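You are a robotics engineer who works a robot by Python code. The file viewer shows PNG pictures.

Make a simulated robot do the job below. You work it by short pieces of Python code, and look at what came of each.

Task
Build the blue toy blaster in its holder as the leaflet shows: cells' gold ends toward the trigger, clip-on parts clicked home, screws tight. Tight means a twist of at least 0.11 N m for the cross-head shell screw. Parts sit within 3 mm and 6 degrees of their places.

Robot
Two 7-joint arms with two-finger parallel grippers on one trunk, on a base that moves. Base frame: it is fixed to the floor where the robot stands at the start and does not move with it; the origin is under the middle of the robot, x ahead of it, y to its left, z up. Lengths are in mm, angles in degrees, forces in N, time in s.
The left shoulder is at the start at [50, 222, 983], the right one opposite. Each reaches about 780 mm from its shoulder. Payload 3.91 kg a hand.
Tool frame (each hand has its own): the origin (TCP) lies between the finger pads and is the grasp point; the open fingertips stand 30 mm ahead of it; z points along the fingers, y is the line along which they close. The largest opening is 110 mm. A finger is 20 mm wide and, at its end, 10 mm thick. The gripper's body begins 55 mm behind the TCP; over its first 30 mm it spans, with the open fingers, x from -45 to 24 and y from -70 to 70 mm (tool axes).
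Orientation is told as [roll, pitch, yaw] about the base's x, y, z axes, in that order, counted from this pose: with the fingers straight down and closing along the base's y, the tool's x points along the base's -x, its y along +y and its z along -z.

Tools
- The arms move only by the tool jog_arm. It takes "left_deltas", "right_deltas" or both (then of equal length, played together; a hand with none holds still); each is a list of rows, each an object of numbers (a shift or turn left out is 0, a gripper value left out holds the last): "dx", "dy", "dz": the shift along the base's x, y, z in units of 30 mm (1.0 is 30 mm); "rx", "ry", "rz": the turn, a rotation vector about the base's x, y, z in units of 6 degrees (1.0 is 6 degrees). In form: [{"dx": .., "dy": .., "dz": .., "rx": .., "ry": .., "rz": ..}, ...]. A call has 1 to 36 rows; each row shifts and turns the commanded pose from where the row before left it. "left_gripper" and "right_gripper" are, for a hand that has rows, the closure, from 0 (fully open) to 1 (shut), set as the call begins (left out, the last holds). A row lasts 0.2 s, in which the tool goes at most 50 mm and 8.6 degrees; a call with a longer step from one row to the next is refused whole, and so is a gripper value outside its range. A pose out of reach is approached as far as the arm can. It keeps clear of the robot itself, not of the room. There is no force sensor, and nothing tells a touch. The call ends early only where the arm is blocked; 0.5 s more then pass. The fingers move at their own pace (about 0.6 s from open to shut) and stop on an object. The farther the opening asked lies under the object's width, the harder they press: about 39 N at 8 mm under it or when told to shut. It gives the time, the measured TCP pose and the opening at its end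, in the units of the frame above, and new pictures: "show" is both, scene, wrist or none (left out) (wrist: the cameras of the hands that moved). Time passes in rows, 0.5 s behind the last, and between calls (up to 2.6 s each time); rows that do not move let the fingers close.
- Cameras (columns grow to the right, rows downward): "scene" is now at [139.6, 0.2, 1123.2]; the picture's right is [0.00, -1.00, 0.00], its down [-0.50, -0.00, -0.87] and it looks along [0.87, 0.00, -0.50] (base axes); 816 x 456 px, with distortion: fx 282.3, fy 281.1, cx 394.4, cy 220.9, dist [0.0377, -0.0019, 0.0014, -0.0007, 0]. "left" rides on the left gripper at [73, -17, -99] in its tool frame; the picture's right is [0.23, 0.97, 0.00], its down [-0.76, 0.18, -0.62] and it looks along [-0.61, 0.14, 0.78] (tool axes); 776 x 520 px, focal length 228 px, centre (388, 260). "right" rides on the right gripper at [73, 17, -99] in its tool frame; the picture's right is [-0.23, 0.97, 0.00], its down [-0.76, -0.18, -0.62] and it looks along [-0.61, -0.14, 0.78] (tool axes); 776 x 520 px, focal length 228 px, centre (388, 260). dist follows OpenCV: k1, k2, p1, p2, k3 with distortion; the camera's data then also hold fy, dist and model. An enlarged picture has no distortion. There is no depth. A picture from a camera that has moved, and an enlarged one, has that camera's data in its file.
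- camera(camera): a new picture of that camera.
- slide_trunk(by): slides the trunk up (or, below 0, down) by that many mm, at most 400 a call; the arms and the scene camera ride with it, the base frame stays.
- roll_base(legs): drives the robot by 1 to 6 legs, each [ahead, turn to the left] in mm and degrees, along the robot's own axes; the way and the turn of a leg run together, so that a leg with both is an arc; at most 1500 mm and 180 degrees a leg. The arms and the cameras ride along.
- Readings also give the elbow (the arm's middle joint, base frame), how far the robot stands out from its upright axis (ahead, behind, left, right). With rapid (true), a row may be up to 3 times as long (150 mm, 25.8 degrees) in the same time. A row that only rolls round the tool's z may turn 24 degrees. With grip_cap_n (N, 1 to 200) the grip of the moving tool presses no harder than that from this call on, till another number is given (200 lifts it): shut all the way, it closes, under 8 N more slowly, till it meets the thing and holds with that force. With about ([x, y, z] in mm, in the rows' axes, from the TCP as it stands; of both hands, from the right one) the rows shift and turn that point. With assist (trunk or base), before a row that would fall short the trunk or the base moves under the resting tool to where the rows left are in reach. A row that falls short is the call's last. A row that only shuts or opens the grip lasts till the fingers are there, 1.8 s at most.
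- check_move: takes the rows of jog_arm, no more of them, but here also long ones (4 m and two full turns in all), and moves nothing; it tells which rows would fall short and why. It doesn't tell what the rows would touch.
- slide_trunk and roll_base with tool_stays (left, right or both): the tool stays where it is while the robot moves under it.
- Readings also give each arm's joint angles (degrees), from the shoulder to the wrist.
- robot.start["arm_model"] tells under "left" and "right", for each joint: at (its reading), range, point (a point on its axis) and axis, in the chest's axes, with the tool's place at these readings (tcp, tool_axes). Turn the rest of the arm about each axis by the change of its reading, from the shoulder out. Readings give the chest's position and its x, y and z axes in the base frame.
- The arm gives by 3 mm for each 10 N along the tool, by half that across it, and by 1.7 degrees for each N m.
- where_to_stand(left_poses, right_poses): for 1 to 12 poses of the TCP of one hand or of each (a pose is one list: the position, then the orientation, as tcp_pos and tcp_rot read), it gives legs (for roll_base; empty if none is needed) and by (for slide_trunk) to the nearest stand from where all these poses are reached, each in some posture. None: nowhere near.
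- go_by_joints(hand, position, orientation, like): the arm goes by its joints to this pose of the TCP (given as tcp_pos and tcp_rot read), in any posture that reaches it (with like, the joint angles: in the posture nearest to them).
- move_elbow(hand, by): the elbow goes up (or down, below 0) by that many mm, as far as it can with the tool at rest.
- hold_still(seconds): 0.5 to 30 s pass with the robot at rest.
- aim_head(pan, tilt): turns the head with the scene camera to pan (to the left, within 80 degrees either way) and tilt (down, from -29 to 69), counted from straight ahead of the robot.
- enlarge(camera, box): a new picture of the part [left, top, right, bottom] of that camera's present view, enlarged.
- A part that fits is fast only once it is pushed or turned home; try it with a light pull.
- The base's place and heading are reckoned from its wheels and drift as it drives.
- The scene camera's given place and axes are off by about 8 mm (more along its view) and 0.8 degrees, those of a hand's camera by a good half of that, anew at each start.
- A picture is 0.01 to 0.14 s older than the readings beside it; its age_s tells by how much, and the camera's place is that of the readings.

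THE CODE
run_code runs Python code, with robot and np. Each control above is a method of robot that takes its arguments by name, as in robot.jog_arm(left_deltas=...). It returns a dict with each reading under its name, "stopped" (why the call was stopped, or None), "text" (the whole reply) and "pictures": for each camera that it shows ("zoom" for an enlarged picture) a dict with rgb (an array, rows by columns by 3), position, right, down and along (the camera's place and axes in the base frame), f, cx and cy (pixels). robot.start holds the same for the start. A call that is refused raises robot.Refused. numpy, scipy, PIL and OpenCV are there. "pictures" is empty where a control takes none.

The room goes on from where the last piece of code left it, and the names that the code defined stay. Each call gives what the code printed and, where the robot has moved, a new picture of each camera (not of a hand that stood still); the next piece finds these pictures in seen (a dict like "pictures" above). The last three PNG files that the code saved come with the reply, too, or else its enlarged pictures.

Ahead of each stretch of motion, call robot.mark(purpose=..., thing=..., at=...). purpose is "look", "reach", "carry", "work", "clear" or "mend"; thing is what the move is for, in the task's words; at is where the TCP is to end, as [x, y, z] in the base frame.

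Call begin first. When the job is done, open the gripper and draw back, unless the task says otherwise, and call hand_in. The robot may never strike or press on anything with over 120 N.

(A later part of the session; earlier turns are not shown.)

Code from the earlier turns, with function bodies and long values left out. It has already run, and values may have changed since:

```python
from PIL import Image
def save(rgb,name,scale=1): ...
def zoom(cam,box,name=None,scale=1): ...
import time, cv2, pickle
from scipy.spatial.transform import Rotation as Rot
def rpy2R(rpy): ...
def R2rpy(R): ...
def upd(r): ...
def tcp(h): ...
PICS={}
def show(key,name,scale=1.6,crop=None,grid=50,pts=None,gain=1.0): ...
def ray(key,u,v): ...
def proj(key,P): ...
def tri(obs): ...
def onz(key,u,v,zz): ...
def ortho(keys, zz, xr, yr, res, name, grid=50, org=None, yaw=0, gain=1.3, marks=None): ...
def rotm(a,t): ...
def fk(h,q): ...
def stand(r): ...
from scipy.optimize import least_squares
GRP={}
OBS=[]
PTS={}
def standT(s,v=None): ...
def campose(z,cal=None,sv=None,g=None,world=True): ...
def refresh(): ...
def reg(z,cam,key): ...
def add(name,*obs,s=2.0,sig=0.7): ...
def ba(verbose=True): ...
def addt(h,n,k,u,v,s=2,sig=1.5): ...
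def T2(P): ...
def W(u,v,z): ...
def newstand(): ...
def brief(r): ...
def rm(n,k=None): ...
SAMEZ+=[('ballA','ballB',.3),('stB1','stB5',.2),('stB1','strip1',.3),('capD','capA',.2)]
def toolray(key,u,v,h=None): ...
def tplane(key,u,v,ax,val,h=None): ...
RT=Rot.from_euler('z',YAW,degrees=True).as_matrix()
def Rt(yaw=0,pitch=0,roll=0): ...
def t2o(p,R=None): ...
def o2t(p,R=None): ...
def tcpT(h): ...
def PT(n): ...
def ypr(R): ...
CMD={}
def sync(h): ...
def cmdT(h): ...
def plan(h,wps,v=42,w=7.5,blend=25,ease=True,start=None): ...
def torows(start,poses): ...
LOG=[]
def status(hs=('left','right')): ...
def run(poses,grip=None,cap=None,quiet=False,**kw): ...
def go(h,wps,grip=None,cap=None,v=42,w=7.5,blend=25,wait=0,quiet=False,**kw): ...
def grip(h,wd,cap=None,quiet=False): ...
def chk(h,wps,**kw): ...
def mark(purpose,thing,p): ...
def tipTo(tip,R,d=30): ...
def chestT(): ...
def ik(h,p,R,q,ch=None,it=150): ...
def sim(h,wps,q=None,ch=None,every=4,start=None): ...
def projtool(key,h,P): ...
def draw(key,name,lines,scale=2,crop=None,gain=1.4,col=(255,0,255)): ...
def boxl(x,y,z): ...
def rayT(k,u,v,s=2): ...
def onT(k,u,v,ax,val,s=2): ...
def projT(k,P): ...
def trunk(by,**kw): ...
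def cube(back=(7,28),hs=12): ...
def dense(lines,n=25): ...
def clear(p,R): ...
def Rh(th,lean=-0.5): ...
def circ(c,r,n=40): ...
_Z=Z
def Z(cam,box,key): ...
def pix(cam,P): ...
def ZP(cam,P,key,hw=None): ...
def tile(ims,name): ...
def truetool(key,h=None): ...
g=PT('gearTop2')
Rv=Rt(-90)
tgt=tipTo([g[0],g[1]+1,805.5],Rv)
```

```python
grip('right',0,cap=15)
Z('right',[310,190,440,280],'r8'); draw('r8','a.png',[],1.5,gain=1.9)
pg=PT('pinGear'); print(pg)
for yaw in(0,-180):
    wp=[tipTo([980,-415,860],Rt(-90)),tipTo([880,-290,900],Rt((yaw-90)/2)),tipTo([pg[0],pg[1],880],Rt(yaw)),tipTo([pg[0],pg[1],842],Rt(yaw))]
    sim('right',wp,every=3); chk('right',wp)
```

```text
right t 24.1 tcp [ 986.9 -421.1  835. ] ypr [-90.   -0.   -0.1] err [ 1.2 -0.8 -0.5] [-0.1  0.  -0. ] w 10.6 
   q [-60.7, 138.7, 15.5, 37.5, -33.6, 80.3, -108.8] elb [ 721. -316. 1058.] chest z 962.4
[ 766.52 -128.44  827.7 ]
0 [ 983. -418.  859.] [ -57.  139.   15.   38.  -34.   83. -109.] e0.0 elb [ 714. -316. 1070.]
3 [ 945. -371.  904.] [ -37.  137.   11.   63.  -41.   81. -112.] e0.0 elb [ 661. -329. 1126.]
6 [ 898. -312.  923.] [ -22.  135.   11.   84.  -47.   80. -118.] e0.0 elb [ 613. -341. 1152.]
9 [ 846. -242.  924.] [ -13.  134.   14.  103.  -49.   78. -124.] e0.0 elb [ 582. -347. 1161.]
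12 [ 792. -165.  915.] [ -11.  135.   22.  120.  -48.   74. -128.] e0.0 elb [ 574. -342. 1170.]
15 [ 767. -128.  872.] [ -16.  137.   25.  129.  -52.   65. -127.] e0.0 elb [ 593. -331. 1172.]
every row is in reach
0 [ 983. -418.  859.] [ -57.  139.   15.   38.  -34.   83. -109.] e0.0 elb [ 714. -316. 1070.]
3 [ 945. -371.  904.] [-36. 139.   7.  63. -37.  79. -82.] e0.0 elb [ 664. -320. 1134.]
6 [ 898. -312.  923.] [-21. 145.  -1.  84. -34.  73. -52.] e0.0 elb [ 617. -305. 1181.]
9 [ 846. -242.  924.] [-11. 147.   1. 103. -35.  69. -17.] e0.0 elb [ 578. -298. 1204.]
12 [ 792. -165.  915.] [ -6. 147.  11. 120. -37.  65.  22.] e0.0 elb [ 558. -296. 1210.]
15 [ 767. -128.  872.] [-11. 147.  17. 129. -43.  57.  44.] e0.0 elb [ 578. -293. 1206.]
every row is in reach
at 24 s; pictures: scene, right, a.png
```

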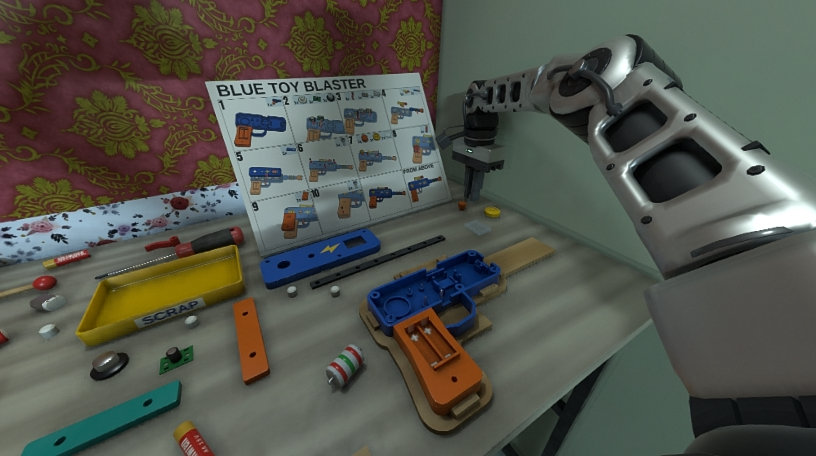

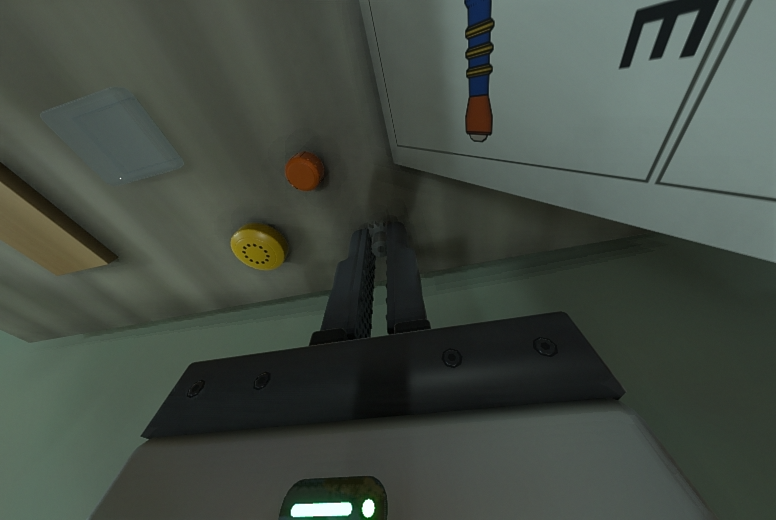

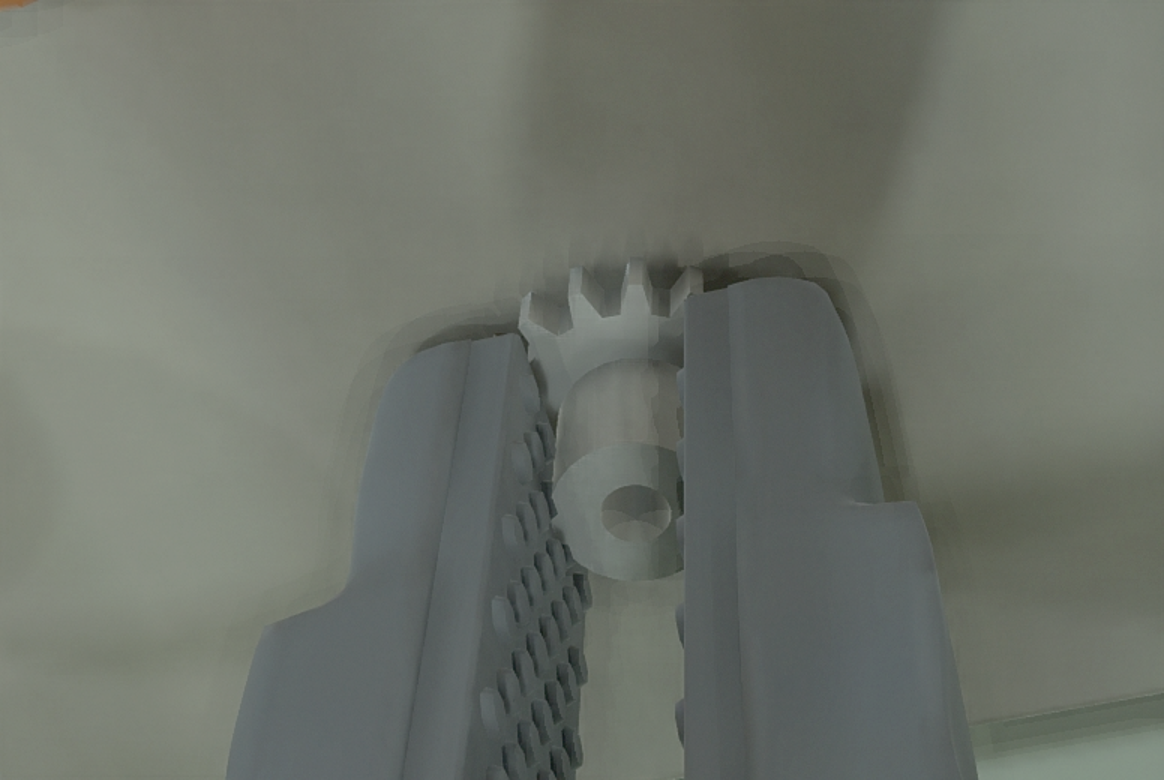

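```python
wp=[tipTo([982,-418,850],Rt(-90)),tipTo([880,-290,885],Rt(-45)),tipTo([pg[0],pg[1],865],Rt(0)),tipTo([pg[0],pg[1],840],Rt(0))]
mark('carry','gear',wp[-1][0])
go('right',wp,blend=15)
ZP('right',[PT('bossRear'),PT('bossMid'),PT('pinGear'),PT('plusR')],'r9'); draw('r9','a.png',[],2,gain=1.7)
ZP('scene',[PT('bossRear'),PT('bossMid'),PT('pinGear')+[0,0,30]],'s9'); draw('s9','b.png',[],2,gain=1.7)
```

```text
right t 27.6 tcp [ 768.5 -131.   870.6] ypr [ 0.1 -0.1  0.2] err [ 2.  -2.5  0.6] [0.2 0.1 0.1] w 10.6 
   q [-18.2, 134.3, 27.5, 128.8, -53.9, 67.0, -125.8] elb [ 598. -344. 1162.] chest z 962.1
at 28 s; pictures: scene, right, a.png, b.png
```

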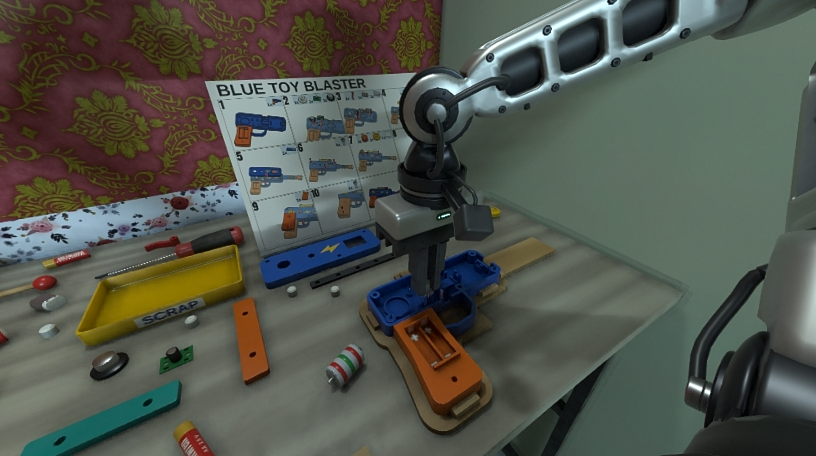

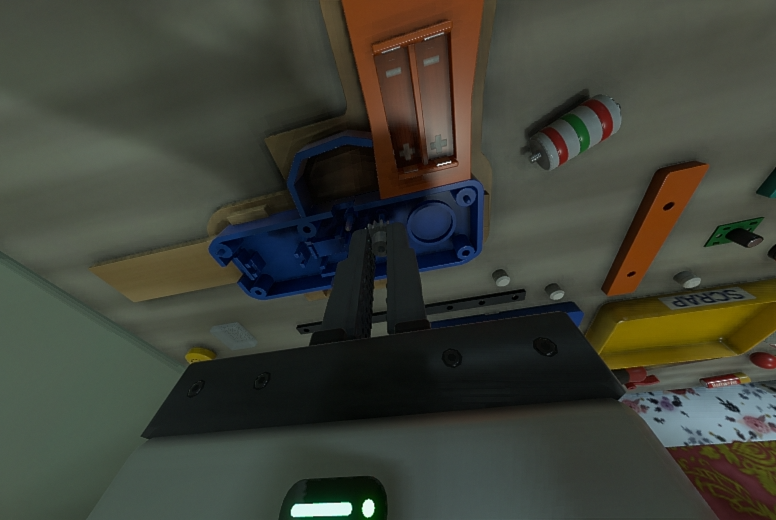

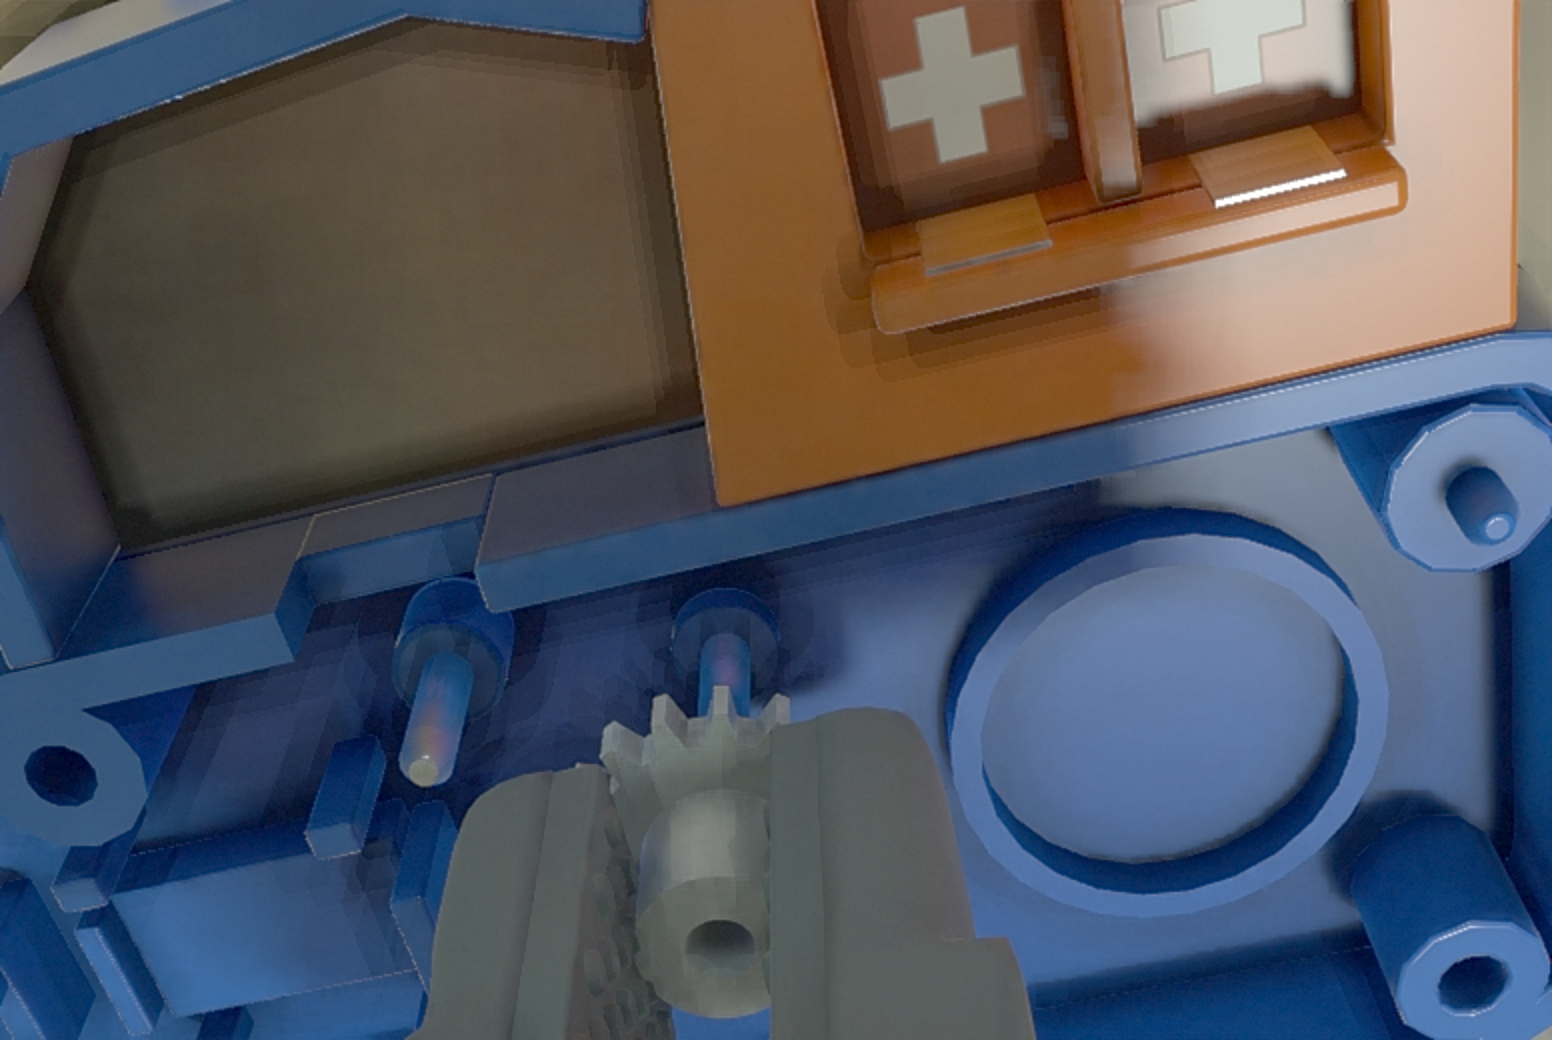

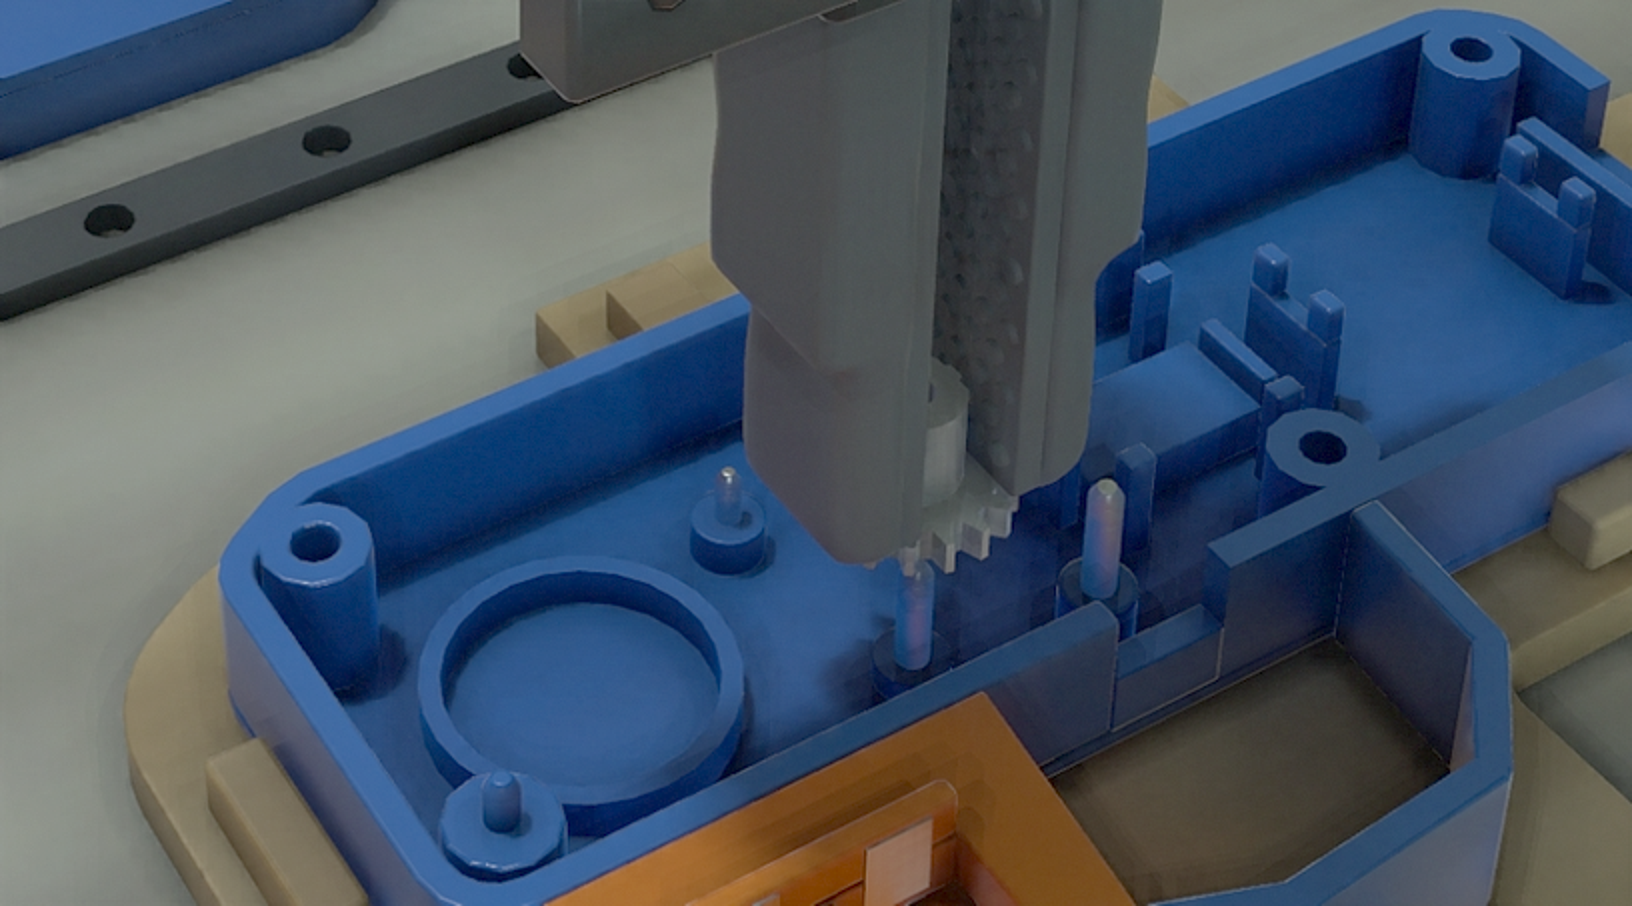

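```python
add('bossMid',('r9',61,776),('s9',1323,446));add('bossRear',('r9',1473,984),('s9',315,543));add('bossFront',('s9',1469,49))
add('pinTrig',('r9',424,772),('s9',1106,486));add('pinPcb1',('s9',728,471));add('pegRear',('r9',1497,526),('s9',501,777),sig=1);add('plusR',('r9',952,87))
add('ring',('r9',1168,724),('s9',581,678),sig=1.5);add('mpC',('r9',332,838),('s9',1135,453));add('mpD',('r9',78,892),('s9',1283,386));add('mpB',('s9',1153,270))
add('forkA1',('s9',1271,252),sig=1);add('forkA2',('s9',1326,298),sig=1);add('forkB1',('s9',1520,145),sig=1);add('forkB2',('s9',1577,187),sig=1)
add('gripC',('r9',720,505),('s9',983,693),('s1',667,624),('r1',988,202))
add('gearBoss',('r9',726,648),('s9',912,655),('s1',606,566),('r1',970,365),sig=1.5)
add('trigBoss',('r9',448,668),('s9',1096,587),('r1',815,343),sig=1.5)
add('pcbBoss1',('s9',727,515),('s1',481,417),('r1',1041,576),sig=1.2)
rm('knobTop','r1c'); rm('knobTop','s6'); rm('knobTop','s4'); rm('knobTop','s3'); rm('knobTop','sleaf')
ba()
for n in('pinGear','gearBoss','trigBoss','pcbBoss1','pinTrig','ring','gripC'): print(n,PT(n))
tp,tR=truetool('r9'); print('tool',tp,ypr(tR))
def cyl(c,r,h,key,col=(255,0,255)):
    c=np.asarray(c,float); return [(projT(key,circ(c,r)),col),(projT(key,circ(c-[0,0,h],r)),col)]
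p,d=rayT('r9',720,946)
ims=[]
for zz in(849,850,851):
    c=p+d*(zz-p[2])/d[2]; print(c,tR.T@(c-tp))
    ims.append(draw('s9',None,cyl(c,6,11,'s9')+cyl(c-[0,0,11],12,3.5,'s9',(255,255,0))+cyl(c,2.4,0,'s9'),4,crop=(410,160,540,310),gain=1.8))
tile(ims,'a.png')
```

```text
rms 0.59 it 6
scene [-0.23 -0.49  0.88] [-7.17  4.41 -2.86] sd [0.07 0.07 0.07] [0.75 0.67 0.66]
left [0.21 0.08 0.1 ] [2.87 0.5  5.86] sd [0.1  0.08 0.08] [0.71 0.77 0.86]
right [-0.24  0.13  0.32] [ 4.4  -8.2   1.95] sd [0.08 0.08 0.08] [0.55 0.55 0.69]
stand 1 [-5.58  3.2   0.15] [0.85 0.78 0.06]
 bad ('right', 'f-11') rf0 [-0.9  -4.42]
pinGear [ 766.32 -128.3   828.02]
gearBoss [ 766.07 -128.28  814.32]
trigBoss [ 760.24 -149.36  818.7 ]
pcbBoss1 [ 793.15 -121.27  816.41]
pinTrig [ 760.41 -149.41  833.97]
ring [780.27 -94.28 816.41]
gripC [ 747.82 -123.91  828.28]
tool [ 767.99 -130.24  869.96] [ 0.09 -0.1   0.19]
[ 770.33 -129.36  849.  ] [-2.38  0.8  20.96]
[ 769.64 -129.17  850.  ] [-1.69  1.   19.96]
[ 768.94 -128.98  851.  ] [-0.99  1.2  18.96]
at 28 s; pictures: a.png
```

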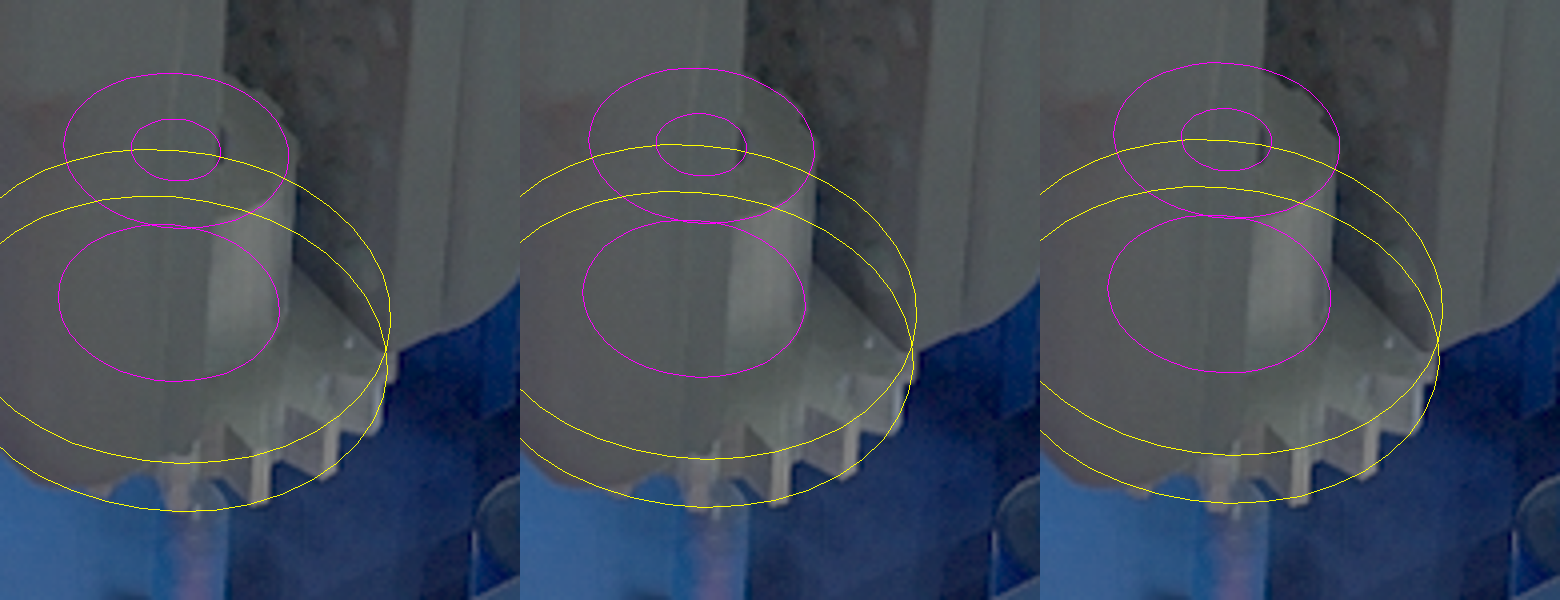

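```python
SRC3=r'''
def patch(key,P,rad,res=0.1):
    z=PICS[key]; a=np.arange(-rad,rad+1e-6,res); X,Y=np.meshgrid(a,a,indexing='ij')
    uv=projT(key,np.stack([P[0]+X,P[1]+Y,np.full_like(X,P[2])],-1))-0.5; H,Wd=z['rgb'].shape[:2]
    if uv.min()<1 or uv[...,0].max()>Wd-2 or uv[...,1].max()>H-2 or (RT@P-z['p'])@z['R'][:,2]<5: return None
    if 'g' not in z: z['g']=np.sqrt(np.asarray(z['rgb']).astype(np.float32))
    return cv2.remap(z['g'],uv[...,0].astype(np.float32),uv[...,1].astype(np.float32),cv2.INTER_CUBIC)
LM={'bossRear':4.5,'bossMid':4.5,'bossFront':4.5,'plusL':5.5,'plusR':5.5,'minusL':5,'minusR':5,'griphole':4.5,'gripC':2.5,'strip1':4.5,'strip2':4.5,'strip3':4.5,'strip7':4.5,'strip8':4.5,'ohole':5,'ohole2':5,'teal':5,'teal2':5,'yel1':5,'yel2':5,'capA':5,'capB':5,'capC':5,'capD':5,'capTop':9,'topH1':4.5,'topH2':4.5,'topH3':4.5,'screw1':5,'screw3':5,'screw4':5,'stB1':4.5,'stB2':4.5,'stB5':4.5}
def track(key,names=None,search=3.5,thr=0.8):
    z=PICS[key]; out={}
    for n in names or LM:
        if n not in PTS: continue
        P=PT(n); rad=LM.get(n,4); B=patch(key,P,rad+search)
        if B is None: continue
        dn=z['p']-PTS[n]; dn/=np.linalg.norm(dn); refs=[]
        for m,k,u,v,sg in OBS:
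            if m==n and PICS[k]['grp']!=z['grp']:
                d=PICS[k]['p']-PTS[n]; L=np.linalg.norm(d); refs.append((np.degrees(np.arccos(min(1,d@dn/L)))+15*L/PICS[k]['f']/0.3,k,u,v))
        best=None
        for _,k,u,v in sorted(refs)[:3]:
            A=patch(k,onT(k,u,v,2,P[2],1),rad)
            if A is None: continue
            c=cv2.matchTemplate(B,A,cv2.TM_CCOEFF_NORMED); i,j=np.unravel_index(c.argmax(),c.shape)
            if 0<i<c.shape[0]-1 and 0<j<c.shape[1]-1 and (best is None or c[i,j]>best[0]): best=(c[i,j],i*0.1-search,j*0.1-search)
        if best and best[0]>thr: out[n]=(projT(key,P+[best[1],best[2],0]),best)
    return out
def fix(keys,names=None,manual=(),store=False,search=3.5,thr=0.8,verbose=True):
    if isinstance(keys,str): keys=[keys]
    obs=[(k,n,uv) for k in keys for n,(uv,b) in track(k,names,search,thr).items()]+[(k,n,np.array([u,v])) for k,n,u,v in manual]
    z=PICS[keys[0]]
    def res(g):
        R,p=campose(z,g=g); o=[]
        for k,n,uv in obs:
            zz=PICS[k]; q=(PTS[n]-p)@R; sg=np.hypot(0.4,0.1*zz['f']/q[2]); e=(np.array([zz['cx'],zz['cy']])+zz['f']*q[:2]/q[2]-uv)/sg
            o+=list(e/(1+e@e/9)**0.25)
        return np.r_[o,g/np.r_[[np.radians(0.12)]*3,[1.2]*3]]
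    s=least_squares(res,GRP.get(z['grp'],np.zeros(6)),x_scale=[1e-3]*3+[1]*3); GRP[z['grp']]=s.x
    for zz in PICS.values():
        if zz['grp']==z['grp']: zz['R'],zz['p']=campose(zz)
    er={}
    for k,n,uv in obs:
        e=onT(k,uv[0],uv[1],2,PT(n)[2],1)-PT(n); er[n]=round(float(np.linalg.norm(e)),2)
        if store and er[n]<0.5: OBS.append((n,k,uv[0],uv[1],0.8))
    if verbose: print(keys[0],'fix',np.degrees(s.x[:3]),s.x[3:],er)
def rel(h,d,**kw):
    p,R=cmdT(h); return go(h,[(p+np.asarray(d,float),R)],**kw)
def look(h,key,P,Ps=None,store=False,names=None):
    """wide + close picture of the hand camera and a scene close-up, all fitted to the landmarks"""
    Z(h,[170,20,590,310],key+'w'); ZP(h,P,key); fix([key+'w'],names,store=store)
    ZP('scene',[PT('bossRear'),PT('bossFront'),PT('griphole'),PT('strip8')],key+'sw'); ZP('scene',P if Ps is None else Ps,key+'s'); fix([key+'sw'],names,store=store)
    tp,tR=truetool(key); print('true tool',tp,ypr(tR)); return tp,tR
'''
exec(SRC3)
inhand=tR.T@(np.array([769.64,-129.17,850])-tp)
pin=(PT('pinGear')+PT('gearBoss'))/2
rel('right',[pin[0]-769.64,pin[1]+129.17,-4.5],wait=1)
tp,tR=look('right','r10',[[766,-128,815],[766,-128,850]])
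c=tp+tR@inhand; print('gear top',c,'pin',pin)
tile([draw(k,None,cyl(c,6,11,k)+cyl(c-[0,0,11],12,3.5,k,(255,255,0))+cyl(c,2.4,0,k)+cyl(PT('gearBoss'),4.5,0,k,(0,255,0)),1.7,crop=(150,0,620,450),gain=1.8) for k in('r10','r10s')],'a.png')
```

```text
right t 28.3 tcp [ 764.2 -129.5  866.1] ypr [ 0.1 -0.1  0.2] err [ 1.5 -2.1  0.6] [0.2 0.1 0.1] w 10.6 
   q [-18.2, 134.2, 27.1, 129.9, -54.5, 66.2, -125.0] elb [ 597. -340. 1163.] chest z 962.1
r10w fix [ 0.06 -0.12 -0.07] [-0.02  0.21  0.7 ] {'bossRear': 0.14, 'bossMid': 0.08, 'bossFront': 0.31, 'plusR': 0.18, 'minusL': 0.04, 'minusR': 0.05, 'gripC': 0.11, 'strip8': 1.01, 'capB': 1.41, 'capC': 0.6}
r10sw fix [ 0.02  0.11 -0.13] [-1.01  0.35 -0.39] {'bossRear': 0.8, 'bossMid': 0.66, 'bossFront': 0.61, 'plusL': 0.33, 'plusR': 0.43, 'minusL': 0.13, 'minusR': 0.22, 'gripC': 0.08, 'strip7': 0.51, 'strip8': 0.72, 'capB': 0.96, 'capC': 0.59, 'topH2': 0.56}
true tool [ 764.67 -129.87  865.61] [ 0.04 -0.19  0.08]
gear top [ 766.29 -128.85  845.64] pin [ 766.19 -128.29  821.17]
at 28 s; pictures: scene, right, a.png
```

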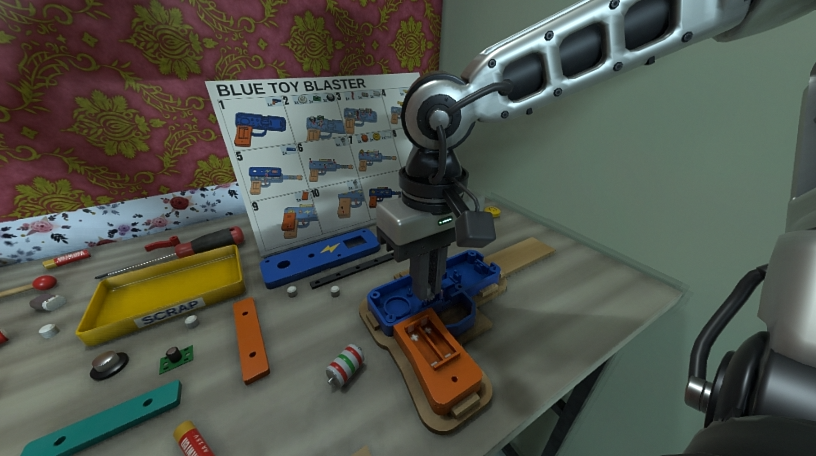

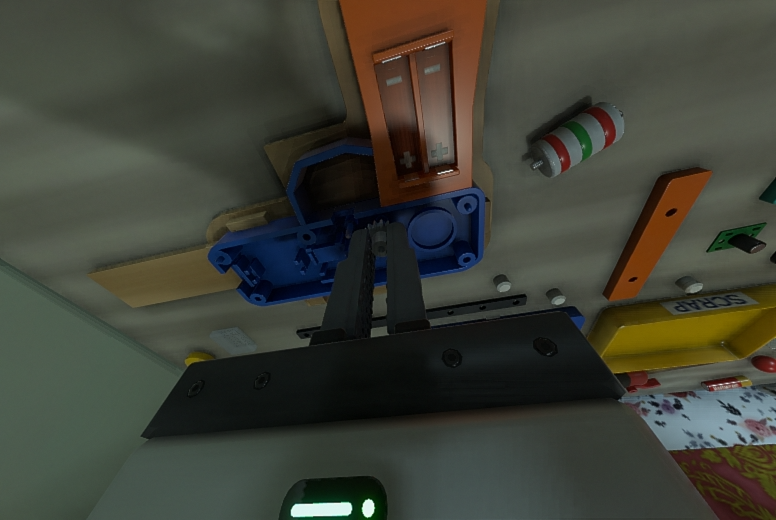

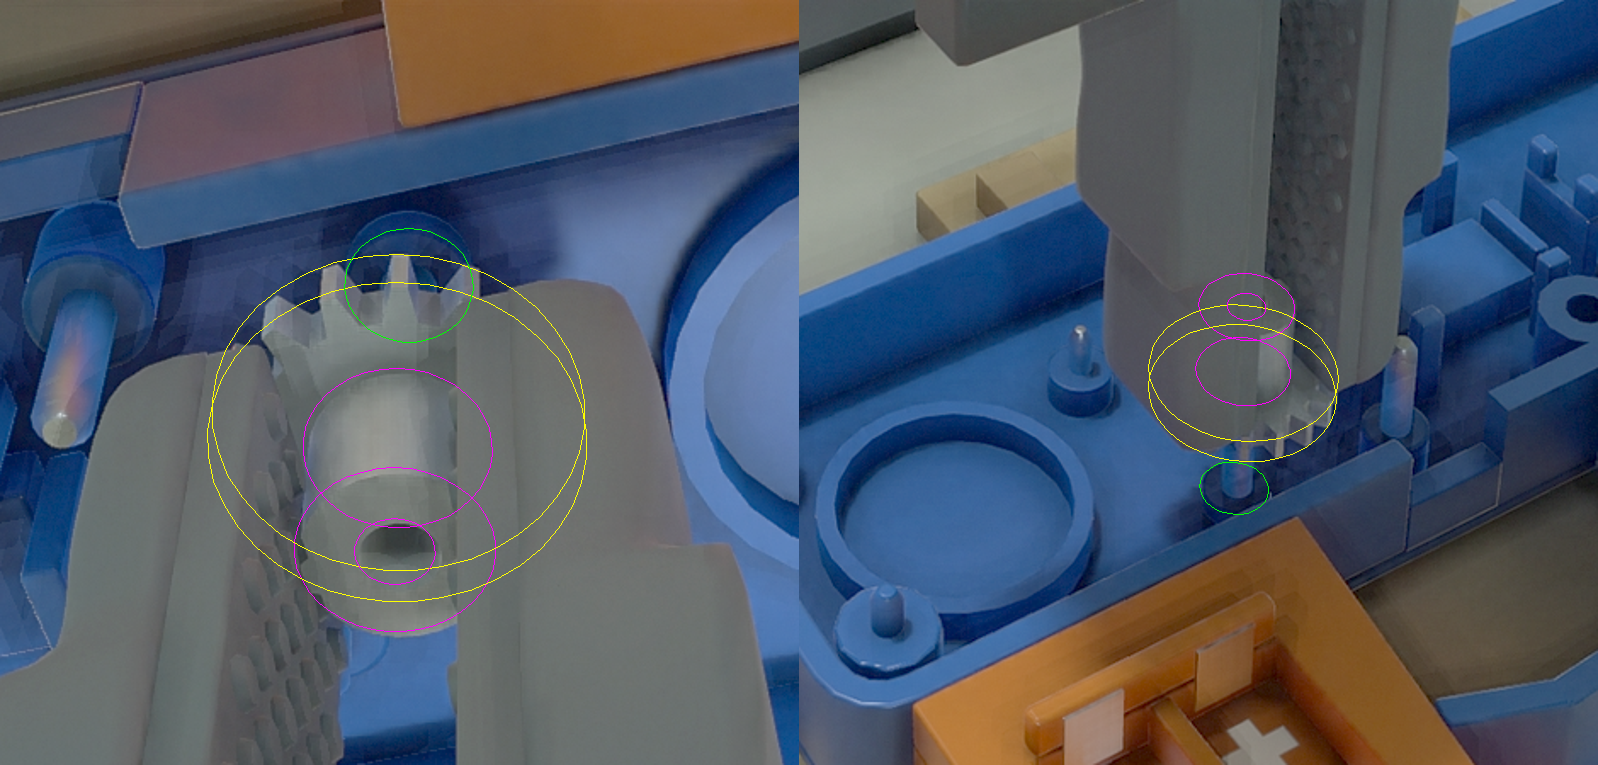

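```python
CT={}
def camtool():
    for h in('left','right'):
        Rs=[];ps=[];seen_=set()
        for z in PICS.values():
            if z['cam']==h and z['grp'] not in seen_:
                seen_.add(z['grp']); st=z['state']; R,p=campose(z,g=np.zeros(6),world=False); Rt_=rpy2R(st[h+'_tcp_rot'])
                Rs.append(Rt_.T@R); ps.append(Rt_.T@(p-np.array(st[h+'_tcp_pos'])))
        CT[h]=(Rot.from_matrix(Rs).mean().as_matrix(),np.mean(ps,0)); print(h,len(ps),CT[h][1],np.std(ps,0))
camtool()
def truetool(key):
    z=PICS[key]; Rc,pc=CT[z['cam']]; Rw=z['R']@Rc.T; return RT.T@(z['p']-Rw@pc),RT.T@Rw
def toolray(key,u,v,s=1):
    z=PICS[key]; Rc,pc=CT[z['cam']]; d=Rc@np.array([(u/s-z['cx'])/z['f'],(v/s-z['cy'])/z['f'],1.]); return pc,d/np.linalg.norm(d)
def tplane(key,u,v,ax,val,s=2):
    p,d=toolray(key,u,v,s); return p+d*(val-p[ax])/d[ax]
tp9,tR9=truetool('r9'); inhand=tR9.T@(np.array([769.64,-129.17,850])-tp9); tp,tR=truetool('r10'); c=tp+tR@inhand; print(inhand,c)
d=pin-c; p,R=cmdT('right')
mark('work','gear',p+[d[0],d[1],-18])
go('right',[(p+[d[0],d[1],-1],R),(p+[d[0],d[1],-18],R)],v=4,blend=0,wait=1)
tp,tR=look('right','r11',[[766,-128,815],[766,-128,835]])
c=tp+tR@inhand; print('gear top',c,'pin',pin)
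tile([draw(k,None,cyl(c,6,11,k)+cyl(c-[0,0,11],12,3.5,k,(255,255,0))+cyl(c,2.4,0,k),1.7,crop=(150,0,620,450),gain=1.8) for k in('r11','r11s')],'a.png')
```

```text
left 2 [ 70.6  -12.54 -94.27] [0.69 0.43 0.77]
right 10 [ 77.55  23.42 -91.69] [1.09 0.61 0.95]
[-1.14  1.1  20.89] [ 766.5  -128.69  845.57]
right t 29.8 tcp [ 763.3 -128.1  849.9] ypr [-0. -0.  0.] err [ 0.9 -1.1  2.4] [ 0.  0. -0.] w 10.6 
   q [-22.6, 132.7, 28.9, 131.1, -59.0, 65.4, -121.5] elb [ 610. -344. 1151.] chest z 962.7
r11w fix [ 0.02 -0.04  0.05] [0.36 0.91 0.73] {'bossRear': 0.19, 'bossMid': 0.2, 'plusR': 0.12, 'minusL': 0.01, 'minusR': 0.01, 'gripC': 0.15}
r11sw fix [-0.06 -0.03 -0.17] [-0.17 -0.29  0.52] {'bossRear': 1.1, 'bossMid': 0.41, 'plusL': 0.16, 'plusR': 0.57, 'minusL': 0.01, 'minusR': 0.12, 'gripC': 0.25, 'strip7': 0.7, 'strip8': 0.64, 'capB': 1.06, 'capC': 0.85, 'topH2': 0.62}
true tool [ 765.34 -128.94  849.54] [-0.03  0.02 -0.09]
gear top [ 766.48 -127.87  828.64] pin [ 766.19 -128.29  821.17]
at 30 s; pictures: scene, right, a.png
```

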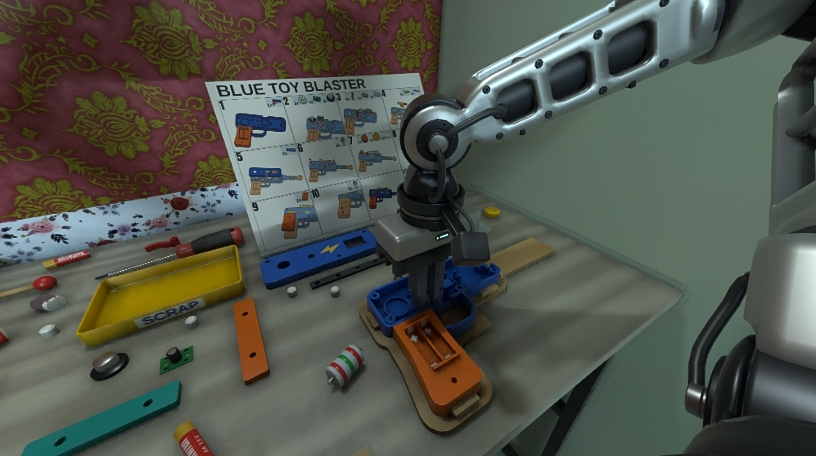

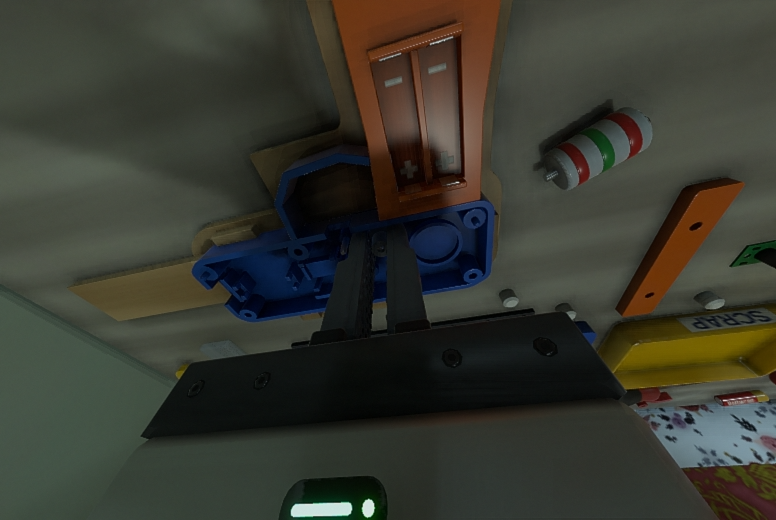

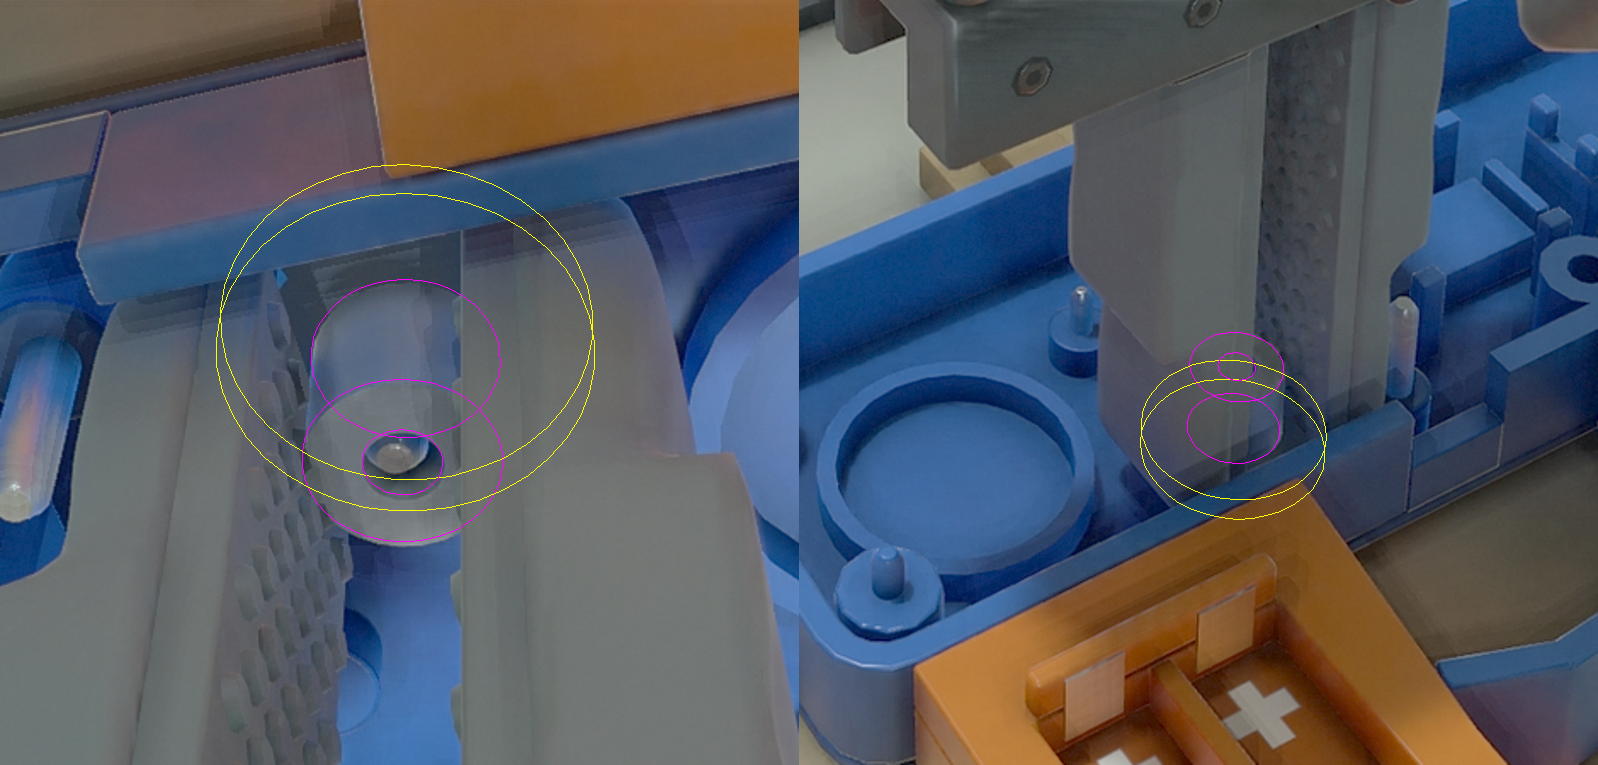

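```python
p,R=cmdT('right')
mark('clear','gear',p+[0,0,40])
grip('right',14.5,quiet=True)
wr=[(p+[0,0,40],R),(np.array([720,-215,960]),Rt(-10)),(np.array([665,-255,1030]),Rt(-20))]
sim('right',wr,every=2); chk('right',wr)
pc=(PT('pcbH1')+PT('pcbH2'))/2; dv=PT('pcbH1')-PT('pcbH2'); yawP=np.degrees(np.arctan2(-dv[0],dv[1])); print(pc,PT('pcbTop'),yawP)
wl=[tipTo([pc[0],pc[1],860],Rt(yawP)),tipTo([pc[0],pc[1],809],Rt(yawP))]
w2=[tipTo([pc[0],pc[1],880],Rt(yawP)),tipTo([793,-131,880],Rt(0)),tipTo([793,-131,825],Rt(0))]
sim('left',wl+w2,every=3); chk('left',wl+w2)
```

```text
0 [ 762. -127.  870.] [ -20.  132.   30.  130.  -56.   69. -123.] e0.0 elb [ 600. -348. 1152.]
2 [ 743. -168.  921.] [  -5.  124.   26.  129.  -52.   83. -124.] e0.0 elb [ 550. -381. 1133.]
4 [ 715. -218.  967.] [  13.  114.   20.  126.  -50.  100. -123.] e0.0 elb [ 509. -410. 1093.]
6 [ 673. -249. 1019.] [  28.  112.   17.  121.  -45.  115. -117.] e0.0 elb [ 481. -418. 1076.]
7 [ 665. -255. 1030.] [  33.  116.   13.  120.  -43.  115. -119.] e0.0 elb [ 464. -412. 1085.]
every row is in reach
[856.65 151.95 801.92] [856.87 151.72 815.81] 2.773744521069299
0 [ 806.  221. 1099.] [ 138.   24.  -97.   77.  -49.  112. -123.] e0.0 elb [ 635.  421. 1169.]
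3 [833. 185. 988.] [ 129.   23. -101.   88.  -55.   96. -118.] e0.0 elb [ 669.  419. 1136.]
6 [856. 152. 877.] [ 118.   18. -107.   91.  -63.   83. -115.] e0.0 elb [ 707.  398. 1094.]
9 [854. 140. 908.] [ 121.   16. -105.   88.  -60.   86. -115.] e0.0 elb [ 704.  386. 1107.]
12 [828.  25. 910.] [ 121.   -2. -101.   77.  -57.   86. -108.] e0.0 elb [ 716.  291. 1110.]
15 [802. -91. 910.] [ 116.  -23.  -93.   56.  -63.   92. -104.] e3.9 elb [ 715.  188. 1060.]
18 [ 793. -131.  855.] [106. -23. -90.  62. -75.  85. -98.] e21.0 elb [ 729.  189. 1014.]
left hand would fall short: row 4, 5 (row 4: the arm would meet the other arm; short by 93.0 mm and 0.0 degrees; no clear posture reaches the last pose from here; with assist the robot looks for a place from which the rows are in reach)
at 31 s; pictures: scene, right
```

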